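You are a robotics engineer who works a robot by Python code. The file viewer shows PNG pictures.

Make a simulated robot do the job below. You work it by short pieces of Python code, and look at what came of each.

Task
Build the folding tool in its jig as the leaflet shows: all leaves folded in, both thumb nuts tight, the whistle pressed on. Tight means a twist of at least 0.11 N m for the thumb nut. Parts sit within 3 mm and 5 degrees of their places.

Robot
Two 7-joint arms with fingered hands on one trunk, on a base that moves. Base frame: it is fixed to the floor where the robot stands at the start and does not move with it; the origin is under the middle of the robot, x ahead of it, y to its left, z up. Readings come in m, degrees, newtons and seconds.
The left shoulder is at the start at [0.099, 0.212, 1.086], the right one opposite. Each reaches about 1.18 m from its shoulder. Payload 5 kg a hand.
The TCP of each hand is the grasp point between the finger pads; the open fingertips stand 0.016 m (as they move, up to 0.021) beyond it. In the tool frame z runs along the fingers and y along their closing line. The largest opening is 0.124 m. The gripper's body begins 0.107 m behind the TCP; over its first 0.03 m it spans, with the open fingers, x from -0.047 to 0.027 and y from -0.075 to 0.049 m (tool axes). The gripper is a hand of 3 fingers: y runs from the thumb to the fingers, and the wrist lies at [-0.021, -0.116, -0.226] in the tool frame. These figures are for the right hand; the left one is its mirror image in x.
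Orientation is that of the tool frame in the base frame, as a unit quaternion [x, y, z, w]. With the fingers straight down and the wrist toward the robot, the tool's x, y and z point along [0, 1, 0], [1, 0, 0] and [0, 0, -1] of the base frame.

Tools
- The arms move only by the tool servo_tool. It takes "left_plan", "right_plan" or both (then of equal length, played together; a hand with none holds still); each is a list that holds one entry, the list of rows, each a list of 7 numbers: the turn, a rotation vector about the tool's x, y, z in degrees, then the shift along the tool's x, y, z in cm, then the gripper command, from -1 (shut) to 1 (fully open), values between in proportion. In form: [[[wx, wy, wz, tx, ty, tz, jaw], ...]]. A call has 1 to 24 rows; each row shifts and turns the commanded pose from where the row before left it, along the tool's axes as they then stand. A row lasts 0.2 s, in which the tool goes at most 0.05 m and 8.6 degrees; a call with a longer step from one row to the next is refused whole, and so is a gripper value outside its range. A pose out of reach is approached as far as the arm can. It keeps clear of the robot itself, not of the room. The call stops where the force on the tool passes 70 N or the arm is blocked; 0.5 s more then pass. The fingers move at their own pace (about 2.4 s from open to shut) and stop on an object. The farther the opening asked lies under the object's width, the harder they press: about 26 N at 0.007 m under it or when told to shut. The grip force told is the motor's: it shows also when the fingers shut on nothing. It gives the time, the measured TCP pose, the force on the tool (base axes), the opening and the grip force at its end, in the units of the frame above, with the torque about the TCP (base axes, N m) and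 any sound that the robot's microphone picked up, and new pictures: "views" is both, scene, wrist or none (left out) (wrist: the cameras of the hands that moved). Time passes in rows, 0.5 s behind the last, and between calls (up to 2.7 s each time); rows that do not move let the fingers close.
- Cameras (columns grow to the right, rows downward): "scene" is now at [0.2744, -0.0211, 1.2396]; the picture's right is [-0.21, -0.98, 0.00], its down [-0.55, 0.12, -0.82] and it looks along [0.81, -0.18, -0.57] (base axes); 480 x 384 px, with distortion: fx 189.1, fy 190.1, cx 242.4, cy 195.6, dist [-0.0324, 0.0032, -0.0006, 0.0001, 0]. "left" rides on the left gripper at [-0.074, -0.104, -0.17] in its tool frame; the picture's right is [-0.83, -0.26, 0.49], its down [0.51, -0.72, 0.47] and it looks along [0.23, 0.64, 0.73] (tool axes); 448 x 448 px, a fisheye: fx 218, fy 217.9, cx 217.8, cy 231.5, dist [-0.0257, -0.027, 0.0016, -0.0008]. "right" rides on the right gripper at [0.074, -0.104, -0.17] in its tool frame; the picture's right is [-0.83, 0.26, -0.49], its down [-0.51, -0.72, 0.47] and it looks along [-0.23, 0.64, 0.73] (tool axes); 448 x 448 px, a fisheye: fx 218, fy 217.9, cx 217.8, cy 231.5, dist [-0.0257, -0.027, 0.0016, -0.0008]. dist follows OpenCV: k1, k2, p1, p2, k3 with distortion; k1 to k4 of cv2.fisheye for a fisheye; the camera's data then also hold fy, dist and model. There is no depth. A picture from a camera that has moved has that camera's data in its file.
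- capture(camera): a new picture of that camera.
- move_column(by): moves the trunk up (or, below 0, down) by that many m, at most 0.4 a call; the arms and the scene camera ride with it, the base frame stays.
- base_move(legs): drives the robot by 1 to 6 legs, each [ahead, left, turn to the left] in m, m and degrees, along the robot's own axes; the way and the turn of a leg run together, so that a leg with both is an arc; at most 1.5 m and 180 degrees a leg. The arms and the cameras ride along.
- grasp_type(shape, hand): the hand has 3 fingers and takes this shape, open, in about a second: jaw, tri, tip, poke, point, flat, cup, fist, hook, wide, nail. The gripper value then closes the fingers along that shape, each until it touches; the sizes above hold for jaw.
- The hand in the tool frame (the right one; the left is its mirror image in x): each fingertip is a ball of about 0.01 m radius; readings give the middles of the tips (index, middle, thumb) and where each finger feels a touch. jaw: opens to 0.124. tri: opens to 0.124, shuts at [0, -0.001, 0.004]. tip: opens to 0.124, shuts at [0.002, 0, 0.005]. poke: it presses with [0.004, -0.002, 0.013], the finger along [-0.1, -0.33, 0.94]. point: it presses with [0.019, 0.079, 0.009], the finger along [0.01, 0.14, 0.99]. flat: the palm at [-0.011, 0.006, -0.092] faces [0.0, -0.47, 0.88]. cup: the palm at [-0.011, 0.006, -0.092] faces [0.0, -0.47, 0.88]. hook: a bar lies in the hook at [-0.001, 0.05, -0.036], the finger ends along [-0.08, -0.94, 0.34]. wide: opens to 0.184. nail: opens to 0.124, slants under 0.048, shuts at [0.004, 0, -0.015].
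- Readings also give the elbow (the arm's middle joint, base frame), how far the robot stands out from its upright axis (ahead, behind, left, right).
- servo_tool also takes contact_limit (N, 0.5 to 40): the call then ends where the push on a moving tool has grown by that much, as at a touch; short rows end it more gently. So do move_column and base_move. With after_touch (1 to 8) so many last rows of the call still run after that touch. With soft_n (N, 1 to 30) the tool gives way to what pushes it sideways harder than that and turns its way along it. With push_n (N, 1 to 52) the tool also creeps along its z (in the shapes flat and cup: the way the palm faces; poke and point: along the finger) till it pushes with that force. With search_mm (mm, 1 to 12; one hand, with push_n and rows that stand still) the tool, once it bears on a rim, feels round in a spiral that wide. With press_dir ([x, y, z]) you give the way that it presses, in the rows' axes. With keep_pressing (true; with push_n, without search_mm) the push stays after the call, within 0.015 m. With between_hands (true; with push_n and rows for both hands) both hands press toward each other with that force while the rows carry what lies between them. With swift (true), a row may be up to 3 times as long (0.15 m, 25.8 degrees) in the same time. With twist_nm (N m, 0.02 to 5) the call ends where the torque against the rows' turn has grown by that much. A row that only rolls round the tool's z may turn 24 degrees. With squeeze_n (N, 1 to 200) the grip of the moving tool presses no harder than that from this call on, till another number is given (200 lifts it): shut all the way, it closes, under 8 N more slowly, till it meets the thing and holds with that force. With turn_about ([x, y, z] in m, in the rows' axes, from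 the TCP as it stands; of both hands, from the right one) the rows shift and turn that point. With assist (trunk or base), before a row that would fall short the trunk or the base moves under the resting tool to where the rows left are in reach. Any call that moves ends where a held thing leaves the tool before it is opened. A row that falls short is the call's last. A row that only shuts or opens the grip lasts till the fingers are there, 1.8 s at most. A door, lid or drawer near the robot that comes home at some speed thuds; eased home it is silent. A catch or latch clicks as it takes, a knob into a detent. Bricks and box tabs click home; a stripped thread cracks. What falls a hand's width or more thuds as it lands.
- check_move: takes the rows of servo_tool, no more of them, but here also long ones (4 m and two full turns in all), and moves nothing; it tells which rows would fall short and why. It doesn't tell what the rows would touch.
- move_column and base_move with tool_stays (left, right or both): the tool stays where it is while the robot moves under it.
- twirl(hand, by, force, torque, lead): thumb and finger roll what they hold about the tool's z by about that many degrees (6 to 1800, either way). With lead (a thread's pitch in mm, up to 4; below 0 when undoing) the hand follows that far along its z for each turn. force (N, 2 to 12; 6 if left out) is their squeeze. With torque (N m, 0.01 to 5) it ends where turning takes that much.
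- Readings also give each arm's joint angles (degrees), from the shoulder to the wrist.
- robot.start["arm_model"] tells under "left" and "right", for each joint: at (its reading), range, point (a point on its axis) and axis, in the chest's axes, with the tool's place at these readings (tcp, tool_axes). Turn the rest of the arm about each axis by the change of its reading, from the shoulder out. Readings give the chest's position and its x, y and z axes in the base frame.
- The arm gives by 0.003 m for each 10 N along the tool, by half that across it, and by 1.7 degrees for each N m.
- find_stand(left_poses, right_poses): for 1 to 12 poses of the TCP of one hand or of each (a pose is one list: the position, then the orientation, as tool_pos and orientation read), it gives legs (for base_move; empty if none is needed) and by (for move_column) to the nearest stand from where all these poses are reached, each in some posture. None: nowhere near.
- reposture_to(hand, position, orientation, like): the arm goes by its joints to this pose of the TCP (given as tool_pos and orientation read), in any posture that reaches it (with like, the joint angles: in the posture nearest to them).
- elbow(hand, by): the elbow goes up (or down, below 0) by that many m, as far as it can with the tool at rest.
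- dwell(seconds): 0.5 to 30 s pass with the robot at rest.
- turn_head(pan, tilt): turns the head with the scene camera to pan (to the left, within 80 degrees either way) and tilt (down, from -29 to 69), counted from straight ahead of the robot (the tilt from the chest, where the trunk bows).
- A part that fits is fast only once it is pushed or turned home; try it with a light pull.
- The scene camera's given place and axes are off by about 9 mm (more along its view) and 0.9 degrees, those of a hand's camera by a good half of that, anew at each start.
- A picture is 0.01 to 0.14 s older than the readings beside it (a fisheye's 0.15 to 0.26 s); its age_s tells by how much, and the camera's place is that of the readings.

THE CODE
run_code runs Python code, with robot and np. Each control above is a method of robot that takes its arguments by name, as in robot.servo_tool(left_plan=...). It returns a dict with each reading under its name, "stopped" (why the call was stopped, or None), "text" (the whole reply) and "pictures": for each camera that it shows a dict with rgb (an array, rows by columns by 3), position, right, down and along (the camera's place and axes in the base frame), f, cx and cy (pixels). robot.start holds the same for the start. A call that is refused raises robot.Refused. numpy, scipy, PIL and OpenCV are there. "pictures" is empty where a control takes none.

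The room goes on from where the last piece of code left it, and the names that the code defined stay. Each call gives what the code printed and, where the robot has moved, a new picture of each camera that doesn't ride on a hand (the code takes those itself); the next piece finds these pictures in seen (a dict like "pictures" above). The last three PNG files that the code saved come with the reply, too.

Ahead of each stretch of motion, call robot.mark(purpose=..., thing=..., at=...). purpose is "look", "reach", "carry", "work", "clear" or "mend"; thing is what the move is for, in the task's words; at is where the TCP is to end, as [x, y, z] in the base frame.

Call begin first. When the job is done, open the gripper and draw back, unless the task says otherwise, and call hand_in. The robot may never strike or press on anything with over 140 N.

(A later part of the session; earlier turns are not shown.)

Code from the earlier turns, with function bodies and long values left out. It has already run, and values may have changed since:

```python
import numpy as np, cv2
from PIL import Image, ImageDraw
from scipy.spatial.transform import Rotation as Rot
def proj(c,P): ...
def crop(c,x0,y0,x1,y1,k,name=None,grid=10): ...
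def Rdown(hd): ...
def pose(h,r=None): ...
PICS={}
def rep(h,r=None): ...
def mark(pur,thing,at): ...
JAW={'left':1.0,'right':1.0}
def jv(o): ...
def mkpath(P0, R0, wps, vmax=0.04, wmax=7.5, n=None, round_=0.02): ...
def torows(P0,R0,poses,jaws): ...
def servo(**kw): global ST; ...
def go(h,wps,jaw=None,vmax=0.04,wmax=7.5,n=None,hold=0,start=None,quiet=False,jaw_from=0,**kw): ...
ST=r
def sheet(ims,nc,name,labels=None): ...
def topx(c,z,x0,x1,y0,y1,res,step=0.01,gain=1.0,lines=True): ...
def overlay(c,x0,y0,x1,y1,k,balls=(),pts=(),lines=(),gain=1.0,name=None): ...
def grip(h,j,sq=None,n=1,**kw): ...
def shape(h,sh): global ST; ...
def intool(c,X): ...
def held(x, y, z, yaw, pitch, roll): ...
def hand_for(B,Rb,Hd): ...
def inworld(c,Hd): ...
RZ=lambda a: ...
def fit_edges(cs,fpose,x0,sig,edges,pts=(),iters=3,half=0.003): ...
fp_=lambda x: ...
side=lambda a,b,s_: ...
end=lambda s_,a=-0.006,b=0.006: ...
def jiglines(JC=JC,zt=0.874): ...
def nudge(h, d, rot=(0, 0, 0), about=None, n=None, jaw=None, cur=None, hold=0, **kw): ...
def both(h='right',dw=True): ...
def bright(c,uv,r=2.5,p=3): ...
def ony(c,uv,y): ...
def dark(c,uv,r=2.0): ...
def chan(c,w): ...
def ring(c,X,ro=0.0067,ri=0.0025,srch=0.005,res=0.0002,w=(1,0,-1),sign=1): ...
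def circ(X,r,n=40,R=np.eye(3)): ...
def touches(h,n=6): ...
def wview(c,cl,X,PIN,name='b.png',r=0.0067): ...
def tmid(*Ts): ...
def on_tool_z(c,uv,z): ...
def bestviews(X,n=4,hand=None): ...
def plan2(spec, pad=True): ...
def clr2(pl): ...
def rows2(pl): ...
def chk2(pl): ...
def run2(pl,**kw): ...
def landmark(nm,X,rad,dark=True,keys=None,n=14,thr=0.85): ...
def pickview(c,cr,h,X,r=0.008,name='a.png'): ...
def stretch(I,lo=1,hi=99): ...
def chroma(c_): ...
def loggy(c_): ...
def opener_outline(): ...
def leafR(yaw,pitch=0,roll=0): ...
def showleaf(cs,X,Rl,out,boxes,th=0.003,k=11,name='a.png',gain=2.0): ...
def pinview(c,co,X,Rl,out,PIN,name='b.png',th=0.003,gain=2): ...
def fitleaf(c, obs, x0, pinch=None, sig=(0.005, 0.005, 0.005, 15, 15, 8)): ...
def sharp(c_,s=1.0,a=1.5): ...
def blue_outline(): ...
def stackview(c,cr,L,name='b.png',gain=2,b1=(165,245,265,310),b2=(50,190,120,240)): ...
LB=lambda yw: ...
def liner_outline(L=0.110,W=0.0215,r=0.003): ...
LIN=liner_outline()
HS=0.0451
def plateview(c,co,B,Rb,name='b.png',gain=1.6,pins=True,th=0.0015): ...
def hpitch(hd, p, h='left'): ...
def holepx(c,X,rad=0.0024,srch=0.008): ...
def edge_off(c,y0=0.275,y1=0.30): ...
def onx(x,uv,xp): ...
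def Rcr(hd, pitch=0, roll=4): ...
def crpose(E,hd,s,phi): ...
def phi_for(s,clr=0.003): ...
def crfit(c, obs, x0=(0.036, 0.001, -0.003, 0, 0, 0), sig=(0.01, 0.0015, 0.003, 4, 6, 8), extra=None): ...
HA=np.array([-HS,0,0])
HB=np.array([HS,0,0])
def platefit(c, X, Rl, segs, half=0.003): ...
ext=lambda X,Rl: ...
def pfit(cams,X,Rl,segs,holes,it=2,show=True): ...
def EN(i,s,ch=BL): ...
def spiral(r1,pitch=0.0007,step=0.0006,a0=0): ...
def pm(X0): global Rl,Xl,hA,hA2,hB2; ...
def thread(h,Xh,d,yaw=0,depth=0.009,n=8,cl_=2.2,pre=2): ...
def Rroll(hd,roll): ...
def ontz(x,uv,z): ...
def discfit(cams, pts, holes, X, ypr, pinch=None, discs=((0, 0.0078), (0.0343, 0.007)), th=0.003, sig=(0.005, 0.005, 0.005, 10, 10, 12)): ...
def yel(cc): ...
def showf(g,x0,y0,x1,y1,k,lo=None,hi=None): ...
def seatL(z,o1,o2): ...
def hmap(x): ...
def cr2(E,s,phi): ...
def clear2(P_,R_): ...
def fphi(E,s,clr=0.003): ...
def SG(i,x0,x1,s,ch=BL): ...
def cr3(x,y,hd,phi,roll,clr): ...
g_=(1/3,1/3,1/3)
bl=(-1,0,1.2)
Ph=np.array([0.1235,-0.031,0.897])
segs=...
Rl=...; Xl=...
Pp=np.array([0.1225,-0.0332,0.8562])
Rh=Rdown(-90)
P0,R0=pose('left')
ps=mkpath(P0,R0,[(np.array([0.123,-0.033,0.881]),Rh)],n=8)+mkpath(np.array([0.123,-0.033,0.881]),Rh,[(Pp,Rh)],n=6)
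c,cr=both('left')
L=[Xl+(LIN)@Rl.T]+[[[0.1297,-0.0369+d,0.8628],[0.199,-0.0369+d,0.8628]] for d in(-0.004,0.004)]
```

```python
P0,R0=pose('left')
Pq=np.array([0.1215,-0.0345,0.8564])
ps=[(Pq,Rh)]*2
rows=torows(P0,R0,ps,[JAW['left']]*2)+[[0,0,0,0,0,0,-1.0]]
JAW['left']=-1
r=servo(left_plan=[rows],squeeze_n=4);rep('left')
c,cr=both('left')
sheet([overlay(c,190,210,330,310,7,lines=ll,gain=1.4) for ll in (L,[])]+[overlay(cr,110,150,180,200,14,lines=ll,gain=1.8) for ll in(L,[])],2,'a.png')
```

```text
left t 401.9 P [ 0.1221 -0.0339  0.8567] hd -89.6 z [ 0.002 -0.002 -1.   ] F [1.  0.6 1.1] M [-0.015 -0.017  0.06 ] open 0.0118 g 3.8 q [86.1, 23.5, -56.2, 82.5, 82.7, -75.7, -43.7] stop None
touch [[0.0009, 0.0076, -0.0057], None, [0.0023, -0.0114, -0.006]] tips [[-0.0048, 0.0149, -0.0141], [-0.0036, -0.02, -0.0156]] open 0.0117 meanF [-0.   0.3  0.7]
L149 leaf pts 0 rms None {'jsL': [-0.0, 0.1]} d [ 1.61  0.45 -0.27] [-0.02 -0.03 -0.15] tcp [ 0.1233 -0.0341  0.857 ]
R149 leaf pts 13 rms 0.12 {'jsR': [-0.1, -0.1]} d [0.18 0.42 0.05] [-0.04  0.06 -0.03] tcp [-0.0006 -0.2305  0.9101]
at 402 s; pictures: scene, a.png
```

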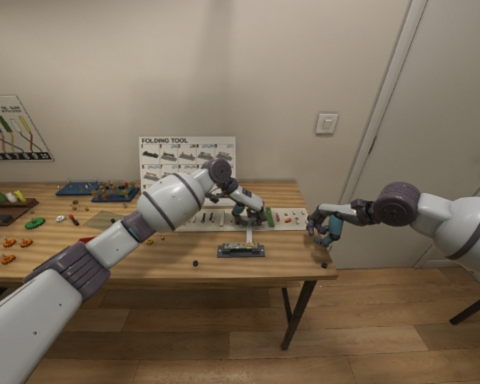

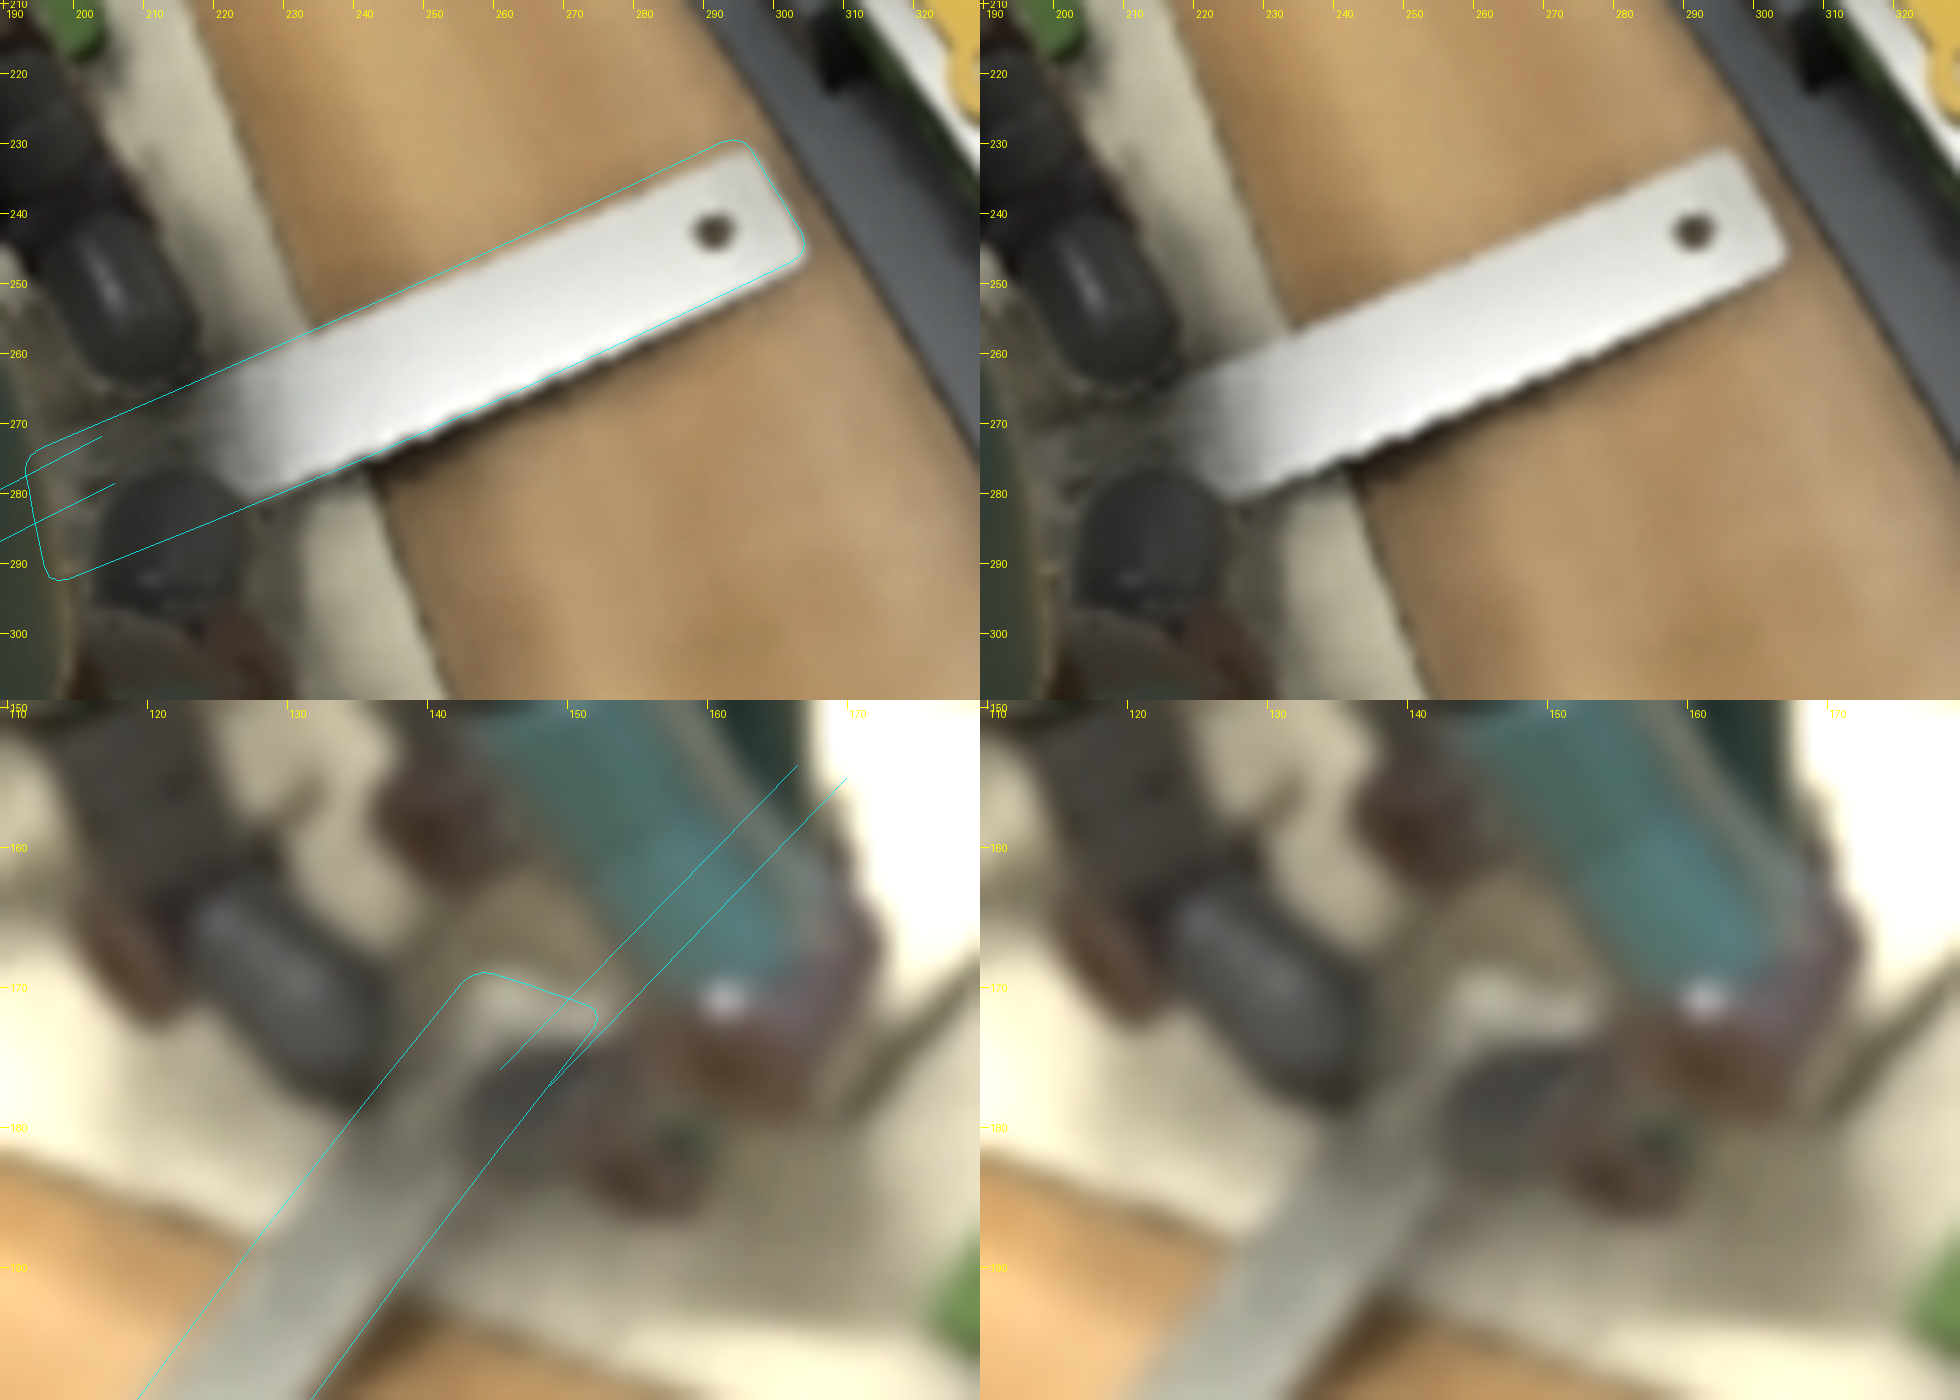

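```python
yr=-0.0388
wps=[(np.array([0.124,-0.0385,0.8582]),Rh),(np.array([0.15,yr-0.0008,0.8605]),Rh),(np.array([0.17,yr,0.8605]),Rh),(np.array([0.195,yr,0.8592]),Rh),(np.array([0.213,yr,0.8585]),Rh)]
mark('mend','second steel liner',wps[-1][0])
r=go('left',wps,n=18)
c,cr=both('left')
L=[[[0.1297,-0.0369+d,0.8628],[0.199,-0.0369+d,0.8628]] for d in(-0.004,0.004)]
sheet([overlay(c,180,210,320,310,7,lines=ll,gain=1.4) for ll in (L,[])]+[overlay(cr,125,130,209,190,11,lines=ll,gain=1.8) for ll in(L,[])],2,'a.png')
```

```text
left t 406.4 P [ 0.2124 -0.0395  0.8587] hd -90.3 z [-0.005  0.007 -1.   ] F [0.2 1.2 0. ] M [ 0.013 -0.006  0.01 ] open 0.0111 g 4.1 q [92.5, 14.8, -55.9, 60.7, 84.9, -77.7, -55.6] stop None
   err mm [-0.6 -0.7  0.2] deg [ 0.41  0.31 -0.29] rows 18
touch [[0.001, 0.0078, -0.0064], None, [0.0019, -0.0124, -0.0052]] tips [[-0.0048, 0.0149, -0.0141], [-0.0042, -0.0201, -0.016]] open 0.0111 meanF [ 0.1 -0.   0.2]
L150 no landmarks, tcp [ 0.2139 -0.0407  0.8595]
R150 leaf pts 7 rms 0.15 {'jsR': [-0.0, -0.0]} d [-0.02  0.23  0.02] [-0.04  0.03 -0.02] tcp [-0.0007 -0.2307  0.91  ]
at 407 s; pictures: scene, a.png
```

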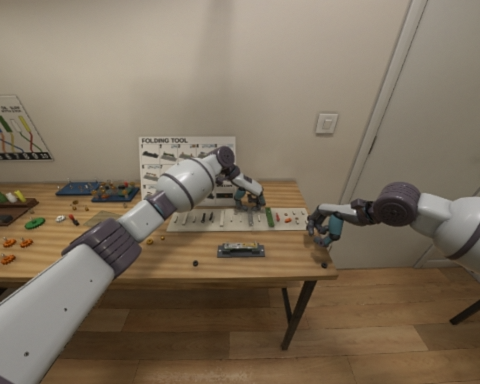

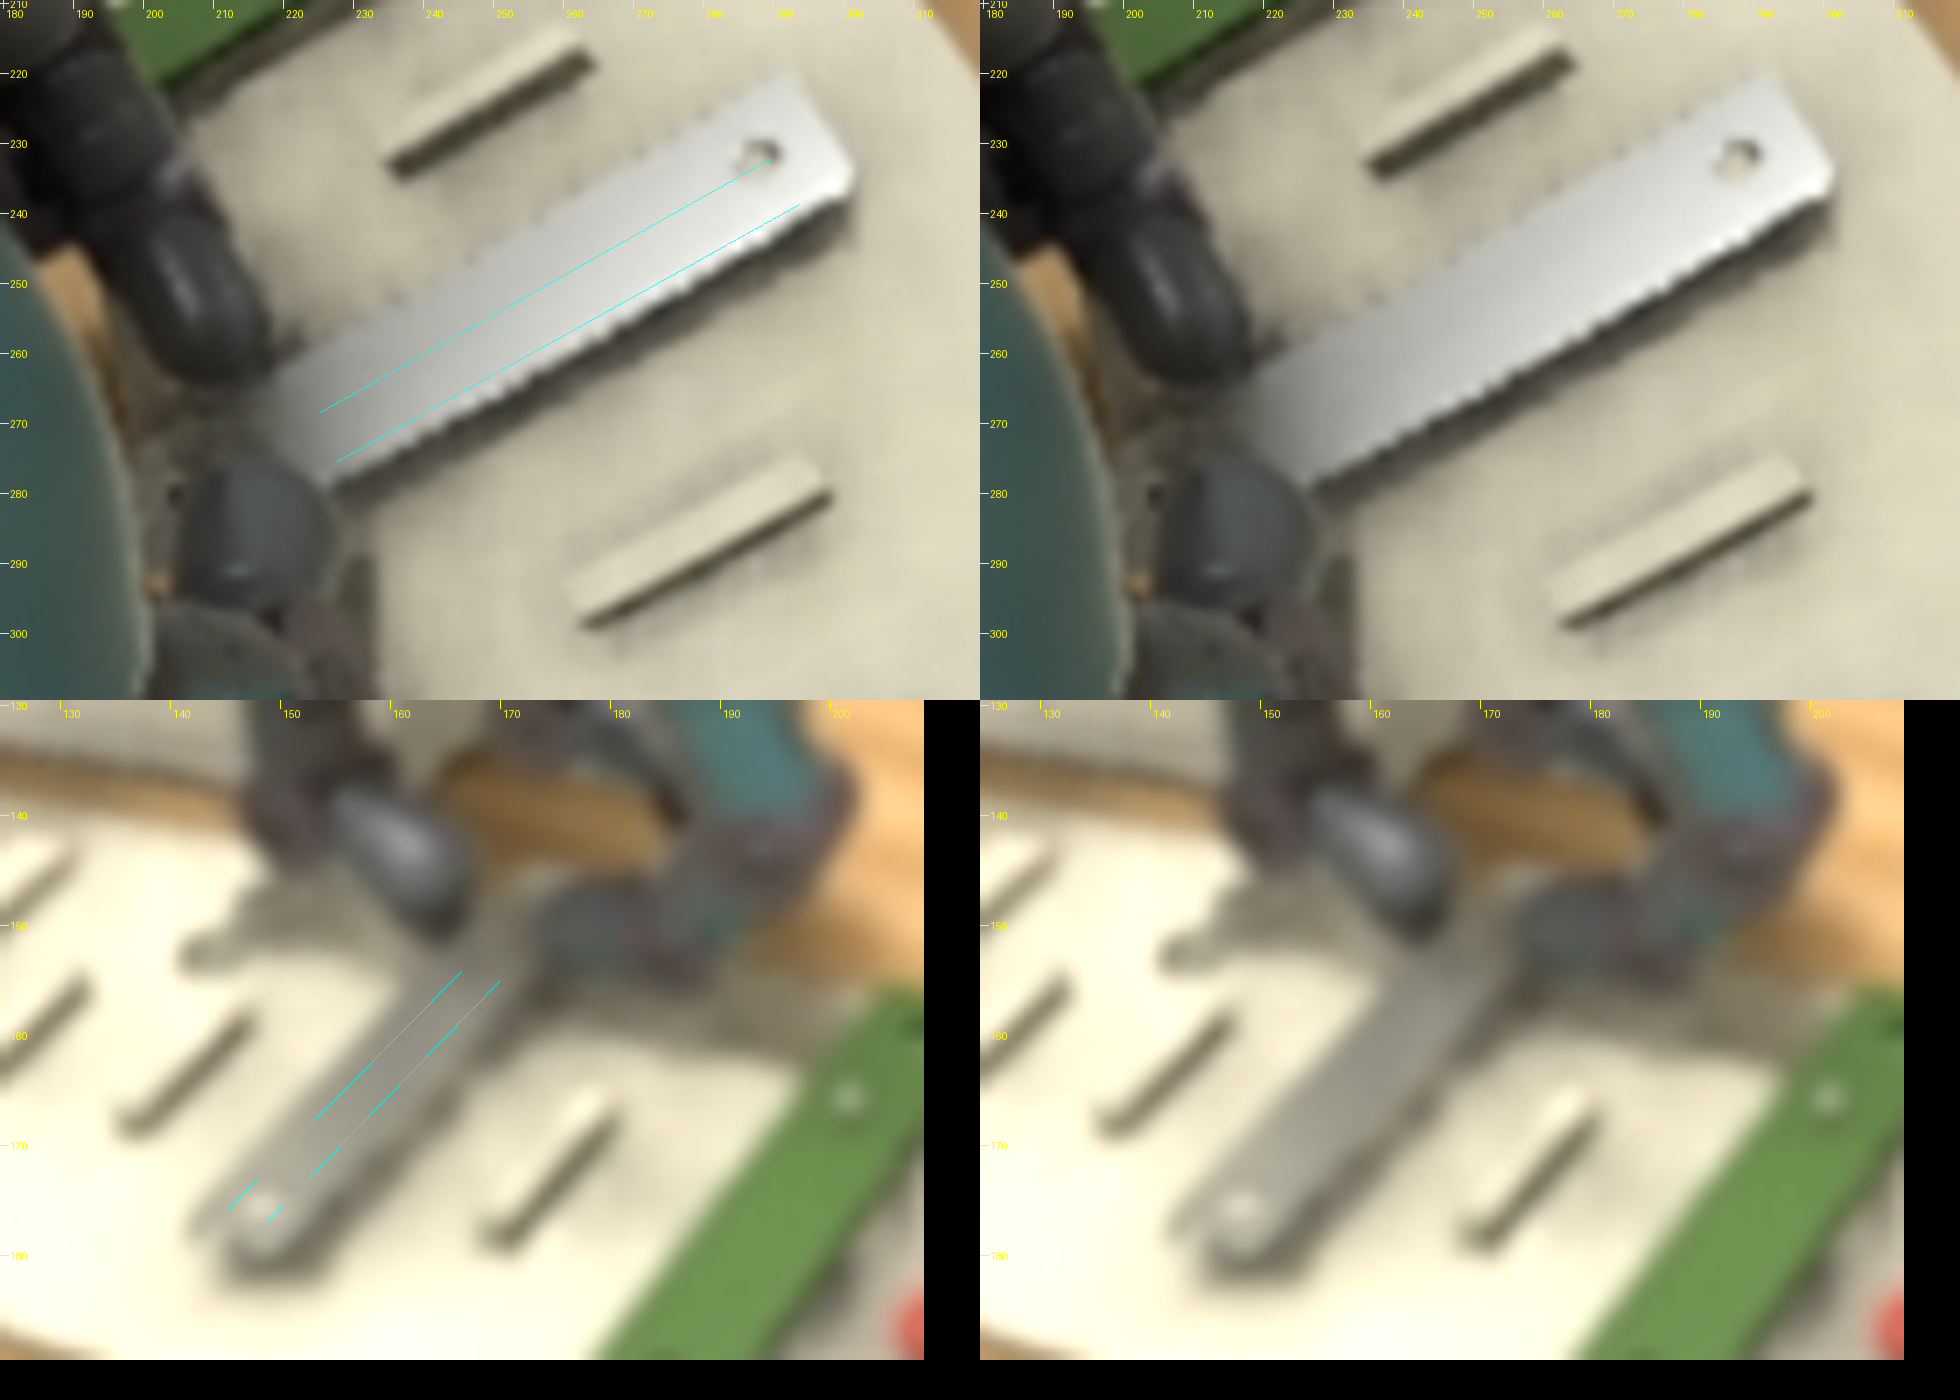

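```python
ims=[topx(cc,0.8635,0.11,0.24,-0.09,0.02,0.00018,gain=g,lines=False) for cc,g in[(c,1.3),(cr,1.3),(PICS['R147'],1.5),(PICS['L147'],1.5)]]
sheet(ims,2,'a.png')
print([ (k,PICS[k]['tcp'].round(3)) for k in PICS if k.startswith('L1') and len(k)==4 and 'tcp' in PICS[k]][-20:])
```

```text
[('L131', array([ 0.005, -0.025,  0.902])), ('L132', array([ 0.006, -0.028,  0.89 ])), ('L133', array([ 0.005, -0.027,  0.884])), ('L134', array([ 0.005, -0.027,  0.884])), ('L135', array([ 0.005, -0.027,  0.884])), ('L136', array([ 0.004, -0.041,  0.9  ])), ('L137', array([ 0.005, -0.041,  0.881])), ('L138', array([ 0.202, -0.037,  0.885])), ('L139', array([ 0.198, -0.035,  0.872])), ('L140', array([ 0.199, -0.037,  0.871])), ('L141', array([ 0.161, -0.037,  0.872])), ('L142', array([ 0.156, -0.037,  0.872])), ('L143', array([ 0.159, -0.037,  0.873])), ('L144', array([ 0.115, -0.034,  0.876])), ('L145', array([ 0.141, -0.031,  0.876])), ('L146', array([ 0.141, -0.031,  0.876])), ('L147', array([ 0.124, -0.031,  0.899])), ('L148', array([ 0.122, -0.034,  0.854])), ('L149', array([ 0.122, -0.034,  0.857])), ('L150', array([ 0.212, -0.04 ,  0.859]))]
at 407 s; pictures: a.png
```

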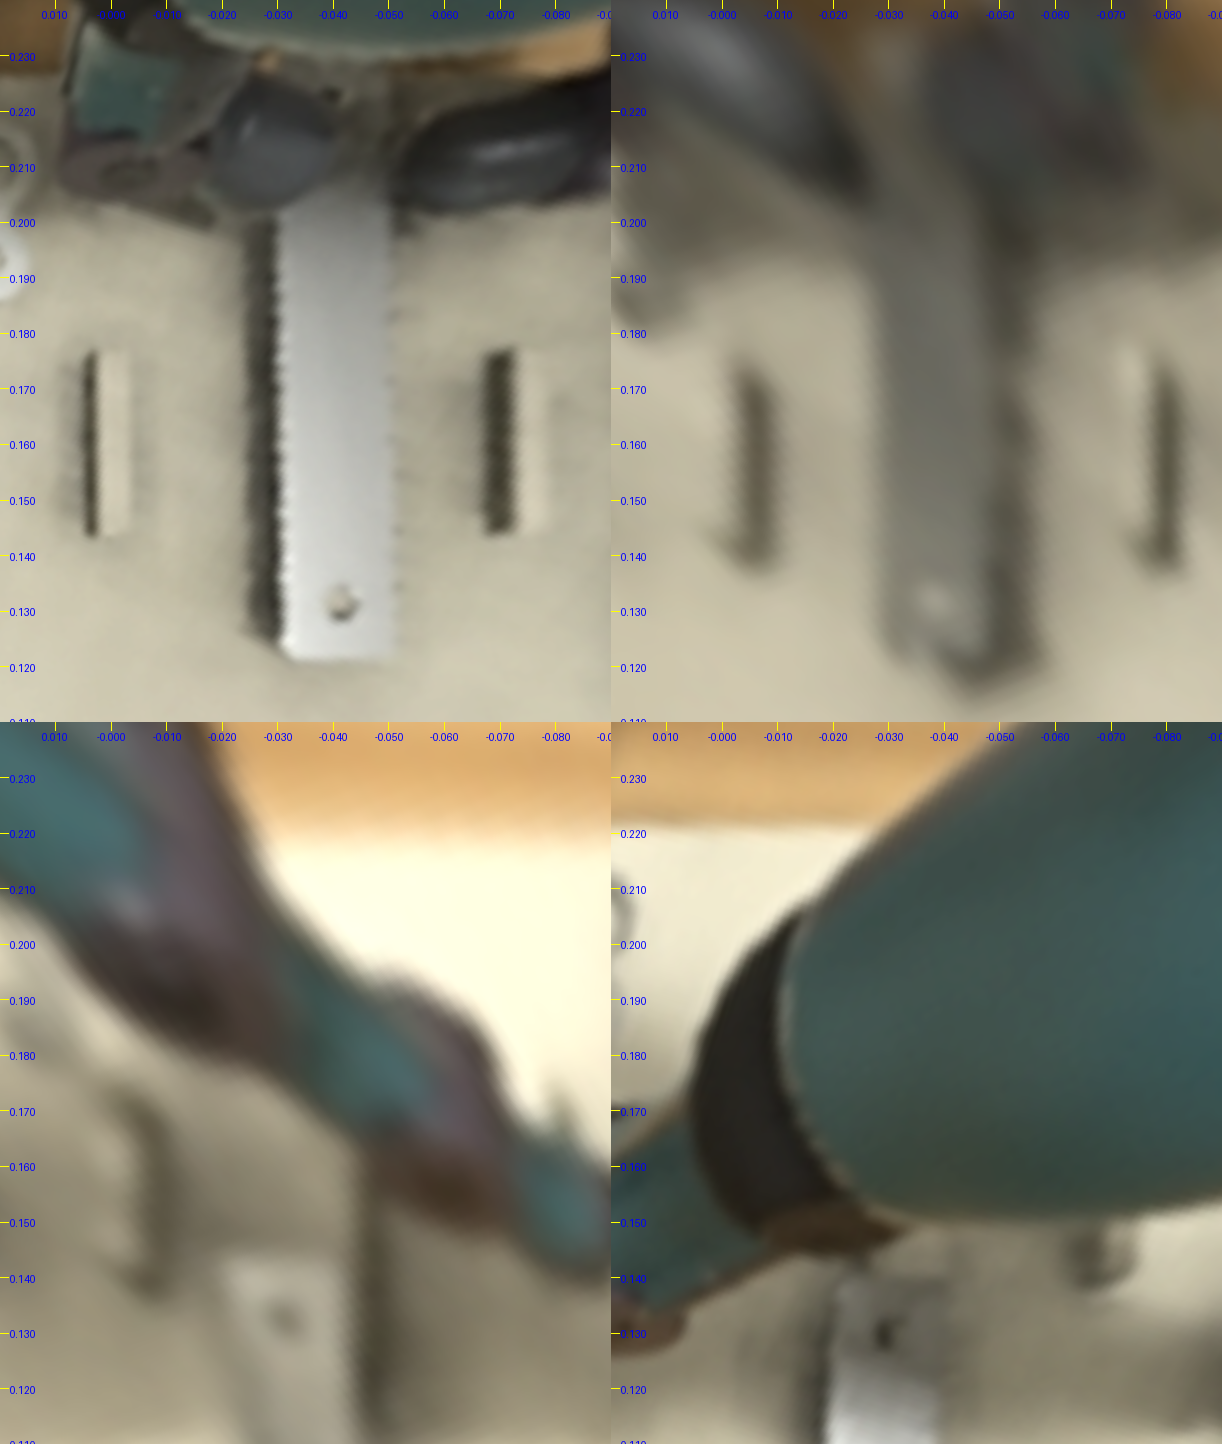

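```python
P0,R0=pose('left')
Ph=np.array([0.175,-0.0415,0.896]);Re=Rdown(-1.6)
ps=mkpath(P0,R0,[(P0+[0,0,0.012],R0),(P0+[-0.008,0,0.03],Rdown(-80)),(Ph+[0.008,0,0.002],Rdown(-40)),(Ph,Re)],n=16)
print(robot.check_move(left_plan=[torows(P0,R0,ps,[jv(0.03)]*len(ps))])['text'])
```

```text
every row is in reach
left fingertips at the last pose, as now bent (base frame): [[0.79, -0.093, 0.909], [0.779, -0.069, 0.961], [0.758, -0.078, 0.911]]
at 407 s; pictures: scene
```

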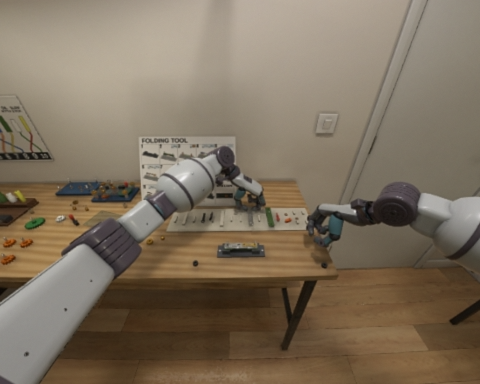

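```python
mark('mend','second steel liner',Ph)
P0,R0=pose('left');P1=P0+[0,0.0008,-0.0007]
rows=torows(P0,R0,[(P1,R0)],[-1])+[[0,0,0,0,0,0,jv(0.03)]]
ps=mkpath(P1,R0,[(P1+[0,0,0.012],R0),(P1+[-0.008,0,0.03],Rdown(-80)),(Ph+[0.008,0,0.002],Rdown(-40)),(Ph,Re)],n=17)
rows+=torows(P1,R0,ps,[jv(0.03)]*8+[jv(0.10)]*9);JAW['left']=jv(0.10)
r=servo(left_plan=[rows]);rep('left')
shape('left','jaw')
c,cr=both('left')
Image.fromarray(c['rgb']).resize((896,896),Image.BICUBIC).save('b.png')
sheet([topx(cc,0.8635,0.08,0.28,-0.10,0.02,0.00022,gain=g,lines=False) for cc,g in[(c,1.3),(cr,1.3)]],2,'a.png')
```

```text
left t 412.0 P [ 0.1759 -0.0421  0.8966] hd -1.8 z [-0.004  0.001 -1.   ] F [-0.2 -0.5  0.5] M [0.009 0.004 0.01 ] open 0.1003 g 0.1 q [86.3, 19.2, -58.9, 94.1, 28.5, -88.4, 54.9] stop None
jaw 0.1124 [[-0.0081, 0.0715, 0.0048], [0.0149, 0.063, 0.0048], [0.0001, -0.0718, 0.0028]]
touch None tips [[-0.0081, 0.0715, 0.0048], [0.0001, -0.0718, 0.0028]] open 0.115 meanF [ 0.1 -0.1 -0.4]
L151 leaf pts 15 rms 0.25 {'jsR': [-0.1, -0.0]} d [0.15 1.5  0.03] [-0.06 -0.   -0.11] tcp [ 0.1751 -0.0397  0.8954]
R151 leaf pts 5 rms 0.19 {'jsR': [-0.1, -0.0]} d [-0.05  0.41  0.02] [-0.06  0.03 -0.05] tcp [-0.0007 -0.2306  0.91  ]
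at 414 s; pictures: scene, b.png, a.png
```

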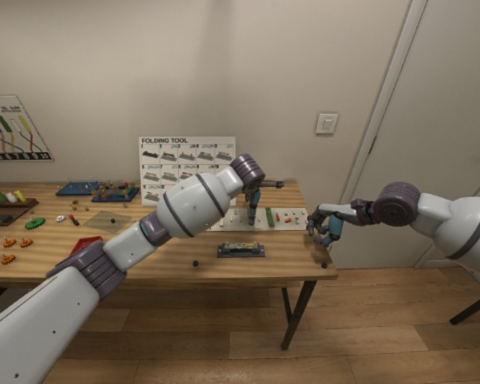

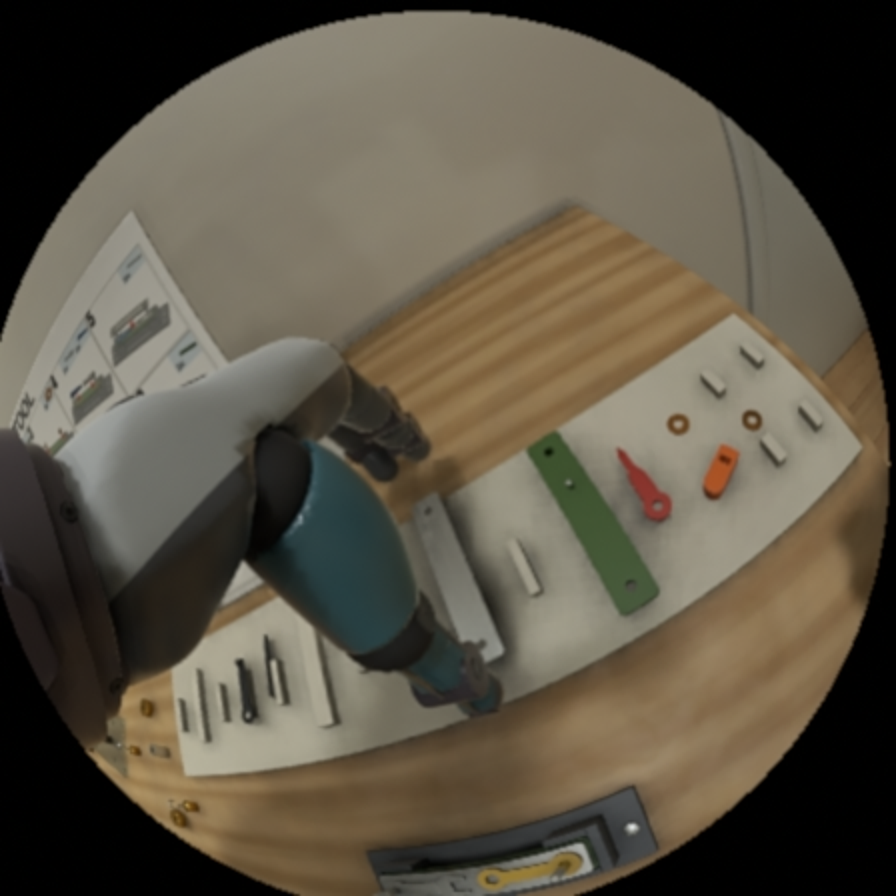

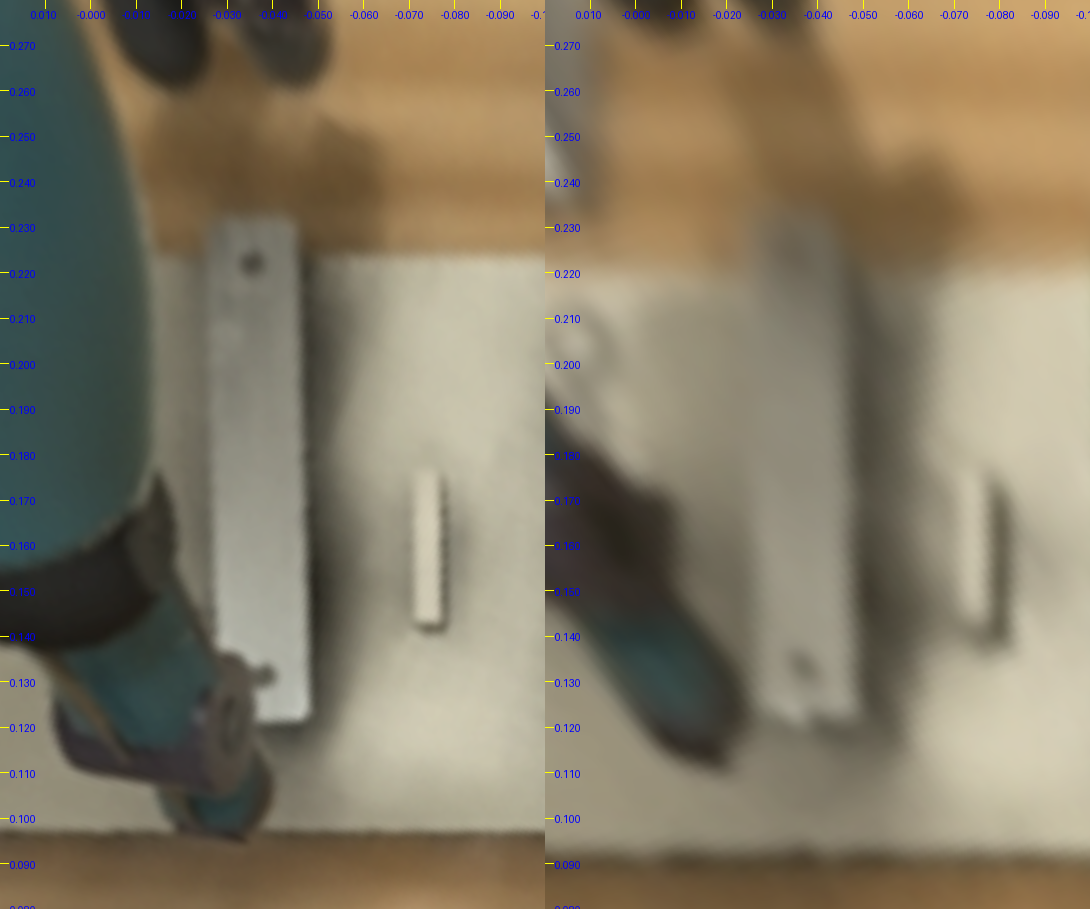

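```python
Re=Rdown(0.2);Pe=np.array([0.176,-0.040,0.8665])
mark('reach','second steel liner',Pe)
P0,R0=pose('left')
ps=mkpath(P0,R0,[(Pe+[0,0,0.007],Re)],n=6)+[(Pe+[0,0,0.007-0.001*k],Re) for k in range(1,8)]
JAW['left']=1.0
r=servo(left_plan=[torows(P0,R0,ps,[1.0]*len(ps))],contact_limit=1.6);rep('left')
c,cr=both('left');print(ST['left_fingertips'])
Xl=np.array([0.1762,-0.0368,0.8638]);Rl=Rot.from_euler('z',1.8,degrees=True).as_matrix()
def endview(c,cr,Xl,Rl,name='a.png',g=1.6):
    tips=np.array(ST['left_fingertips']);bal=[(c['tcp']+c['Rt']@t,r_) for t,r_ in zip(tips,(0.0085,0.0085,0.01))]
    for b,_ in bal: print('ball in plate frame',((b-Xl)@Rl*1000).round(1))
    L=[Xl+LIN@Rl.T];ims=[]
    for cc,hw in((c,26),(cr,20)):
        for s in(-1,1):
            u=proj(cc,Xl+Rl@[s*0.058,0,0]).astype(int);k=int(480/2/hw)
            ims+=[overlay(cc,u[0]-hw,u[1]-hw,u[0]+hw,u[1]+hw,k,lines=L,balls=bal,gain=g),overlay(cc,u[0]-hw,u[1]-hw,u[0]+hw,u[1]+hw,k,gain=g)]
    sheet(ims,4,name)
endview(c,cr,Xl,Rl)
```

```text
left t 416.5 P [ 0.1753 -0.0392  0.8687] hd 0.1 z [-0.004 -0.002 -1.   ] F [-0.1 -0.7 -0.2] M [-0.017 -0.039  0.01 ] open 0.115 g 0.1 q [85.0, 19.2, -60.1, 93.1, 26.7, -87.0, 56.9] stop None
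touch None tips [[-0.0081, 0.0715, 0.0048], [0.0001, -0.0718, 0.0028]] open 0.115 meanF [-0.  -0.5 -0.1]
L152 leaf pts 18 rms 0.12 {'jsR': [-0.1, -0.1]} d [ 0.94  0.9  -0.8 ] [ 0.01 -0.   -0.07] tcp [ 0.1766 -0.0381  0.8683]
R152 leaf pts 5 rms 0.1 {'jsR': [-0.0, -0.0]} d [0.09 0.34 0.02] [-0.01  0.06  0.  ] tcp [-0.0006 -0.2306  0.91  ]
[[-0.0081, 0.0715, 0.0048], [0.0162, 0.0711, 0.005], [0.0001, -0.0718, 0.0028]]
ball in plate frame [ 71.6 -11.7  -0.4]
ball in plate frame [71.9 12.6 -0.6]
ball in plate frame [-71.4   1.    1.8]
at 417 s; pictures: scene, a.png
```

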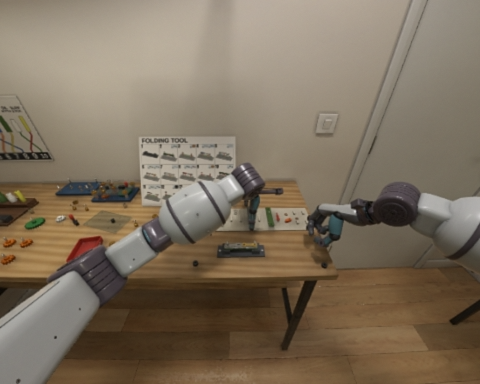

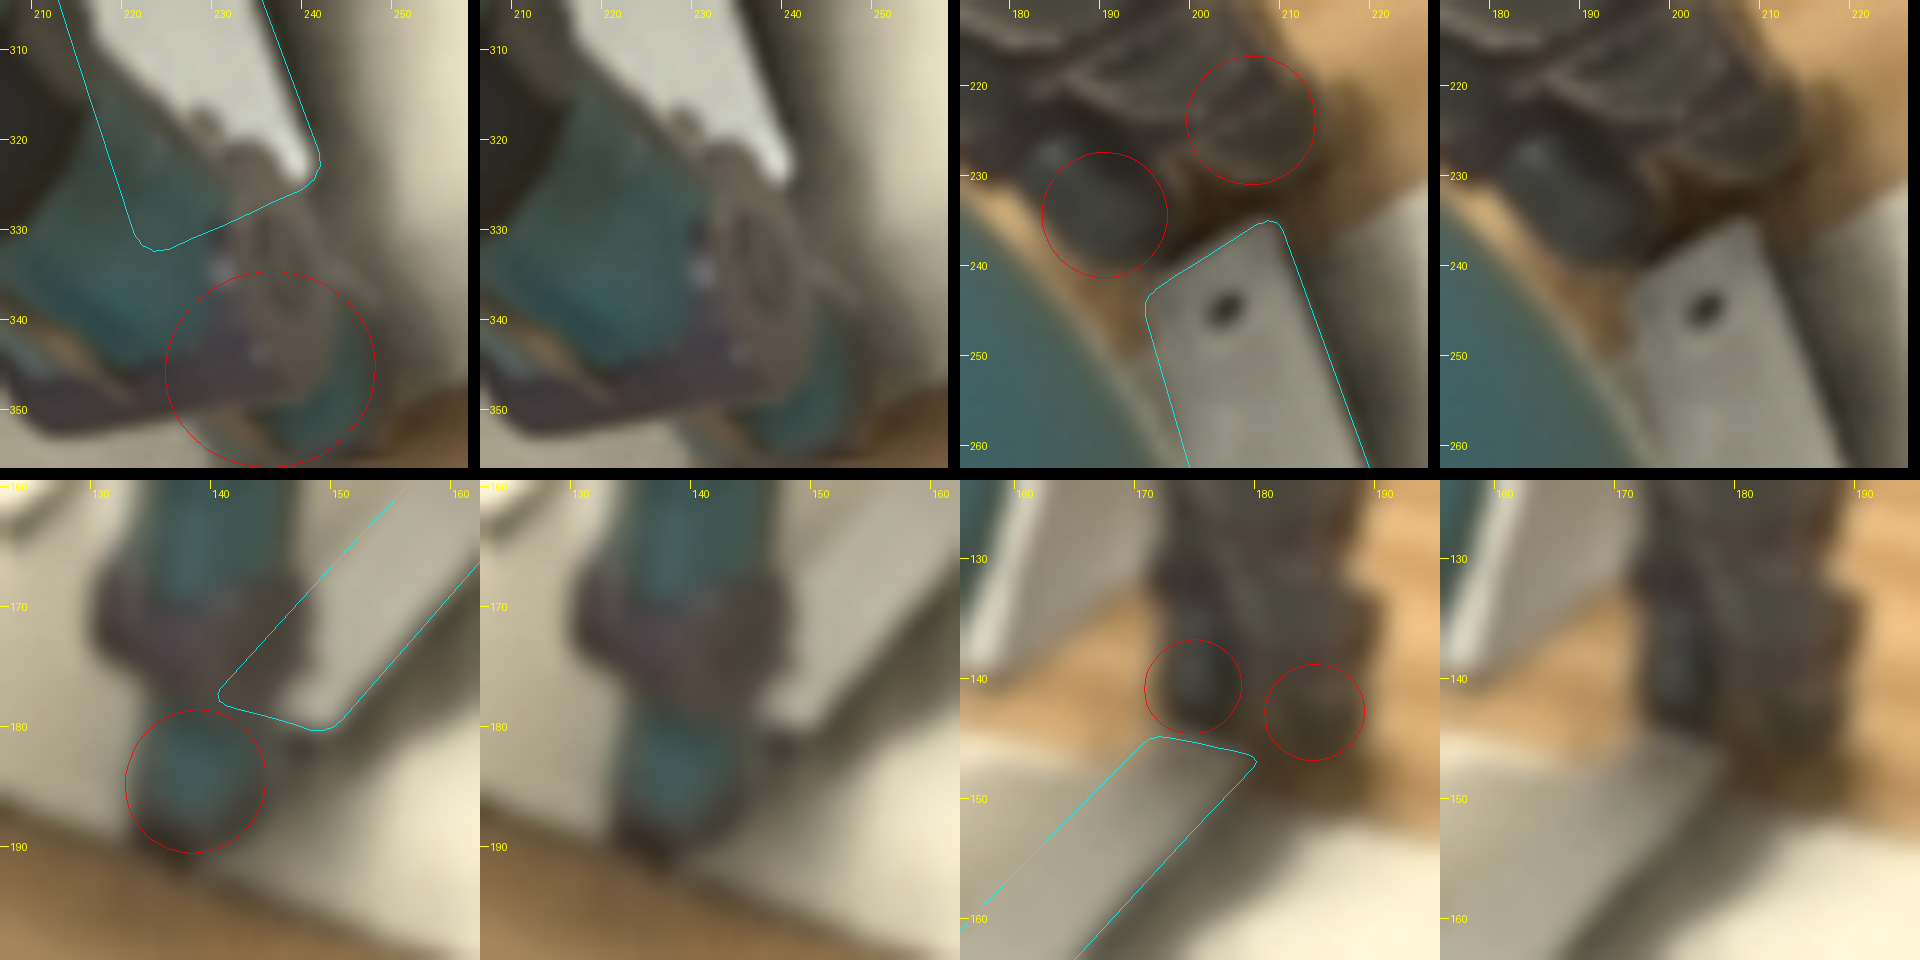

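```python
grip('left',jv(0.088),7)
c,cr=both('left');print(ST['left_fingertips'])
endview(c,cr,Xl,Rl)
```

```text
left t 420.7 P [ 0.1758 -0.0408  0.8693] hd 0.1 z [-0.007 -0.003 -1.   ] F [0.2 0.7 2.6] M [-0.048  0.067 -0.01 ] open 0.1029 g 6.8 q [85.0, 19.2, -60.0, 93.0, 26.8, -87.1, 56.9] stop None
   tips [[-0.0085, 0.0569, 0.0054], [0.0161, 0.067, 0.0046], [-0.0003, -0.0577, 0.0036]] ['left_touch: [[-0.0071, 0.0539, 0.0126], [0.0156, 0.0587, 0.0045], [-0.0003, -0.0543, 0.0076]]']
touch [[-0.0072, 0.0535, 0.0136], [0.0152, 0.0589, 0.0041], [-0.001, -0.0556, 0.0072]] tips [[-0.0085, 0.0569, 0.0054], [-0.0003, -0.0577, 0.0036]] open 0.1026 meanF [ 0.3 -0.   2.9]
L153 leaf pts 17 rms 0.12 {'jsR': [-0.1, -0.0]} d [0.27 1.44 0.18] [ 0.02 -0.1  -0.05] tcp [ 0.1766 -0.0381  0.8691]
R153 leaf pts 6 rms 0.15 {'jsR': [-0.0, -0.0]} d [0.16 0.5  0.05] [ 0.01  0.05 -0.01] tcp [-0.0007 -0.2304  0.9101]
[[-0.0085, 0.0569, 0.0054], [0.0161, 0.067, 0.0046], [-0.0003, -0.0577, 0.0036]]
ball in plate frame [ 57.  -11.7  -0.2]
ball in plate frame [67.9 12.6  0.5]
ball in plate frame [-57.3   0.2   1.9]
at 421 s; pictures: scene, a.png
```

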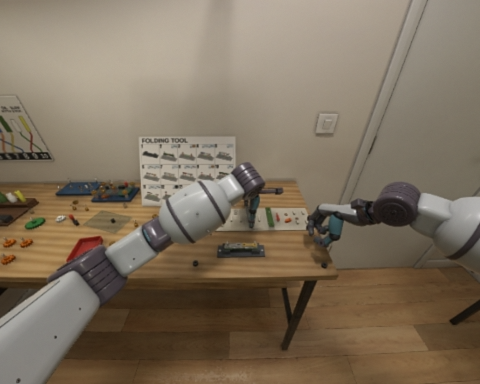

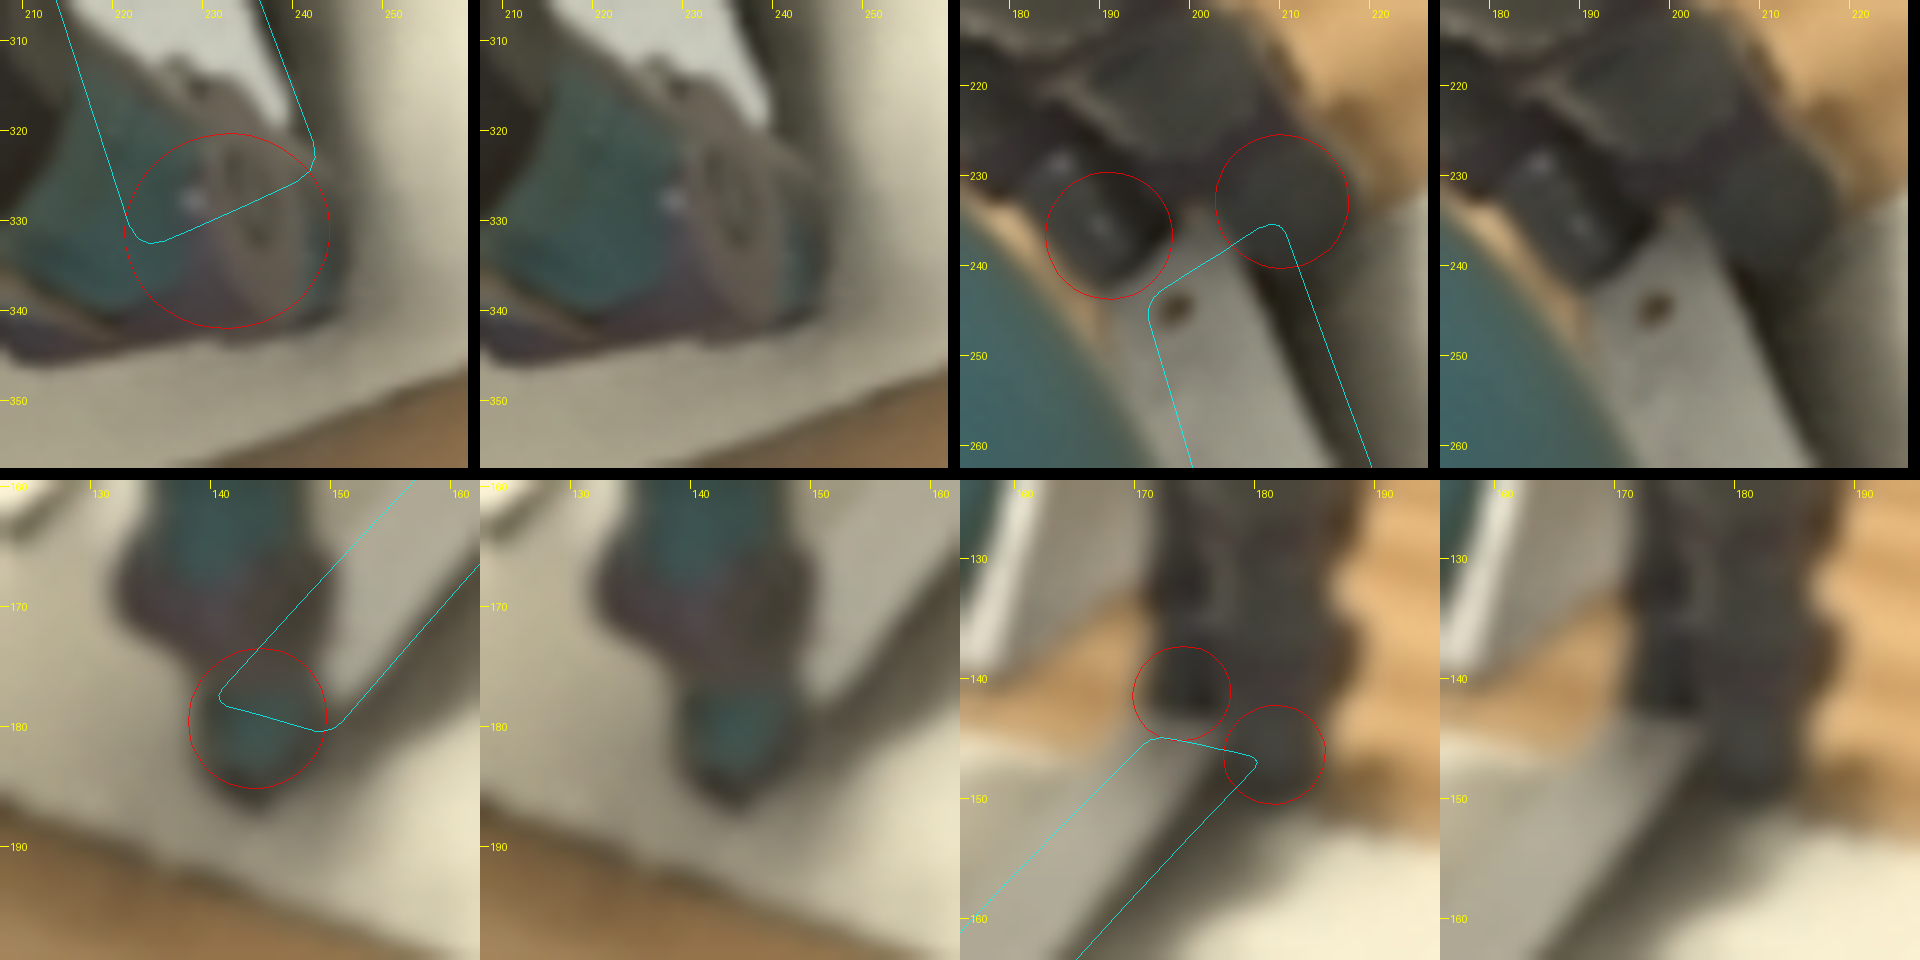

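```python
X0=np.array([0.180,-0.0335,0.864]);R0_=Rot.from_euler('z',5,degrees=True).as_matrix()
segs=[SG(0,-0.04,-0.02,-1,g_),SG(0,-0.015,0.01,-1,g_),SG(0,0.015,0.04,-1,g_),SG(0,0.035,0.05,1,bl),
      SG(1,-0.035,-0.01,-1,g_),SG(1,-0.005,0.015,-1,g_),SG(1,0.02,0.04,-1,g_)]
Xl,Rl=pfit([c,cr],X0,R0_,segs,[(0,HB,np.array([198.2,244.8]),0.3),(0,HA,np.array([227.3,313.6]),1.0)])
print('in tool',(Xl-c['tcp'])@c['Rt']*1000)
endview(c,cr,Xl,Rl)
L=[Xl+LIN@Rl.T]+[circ(Xl+Rl@[s*HS,0,0],0.0024,R=Rl) for s in(1,-1)]
sheet([overlay(c,160,210,280,350,7,lines=ll,gain=1.5) for ll in (L,[])],2,'b.png')
```

```text
X [181.  -33.  865.9] ypr [ 5.7  0.3 11.9] grow [ 0.23 -0.06] sd [1.81 1.15 2.49] [8.6 1.8 0.5] res [-0.2 -0.3  0.4 -0.8  0.2  0.1 -0.7 -1.6  0.2 -1.1  1. ]
hole-pin [131.27   6.89 -36.37]
hole-pin [220.83 -74.7  -36.86]
in tool [5.2029 4.4116 3.2223]
ball in plate frame [ 50.9 -18.8   1.9]
ball in plate frame [63.4  4.3 -2.2]
ball in plate frame [-62.4   0.6  -0.7]
at 421 s; pictures: a.png, b.png
```

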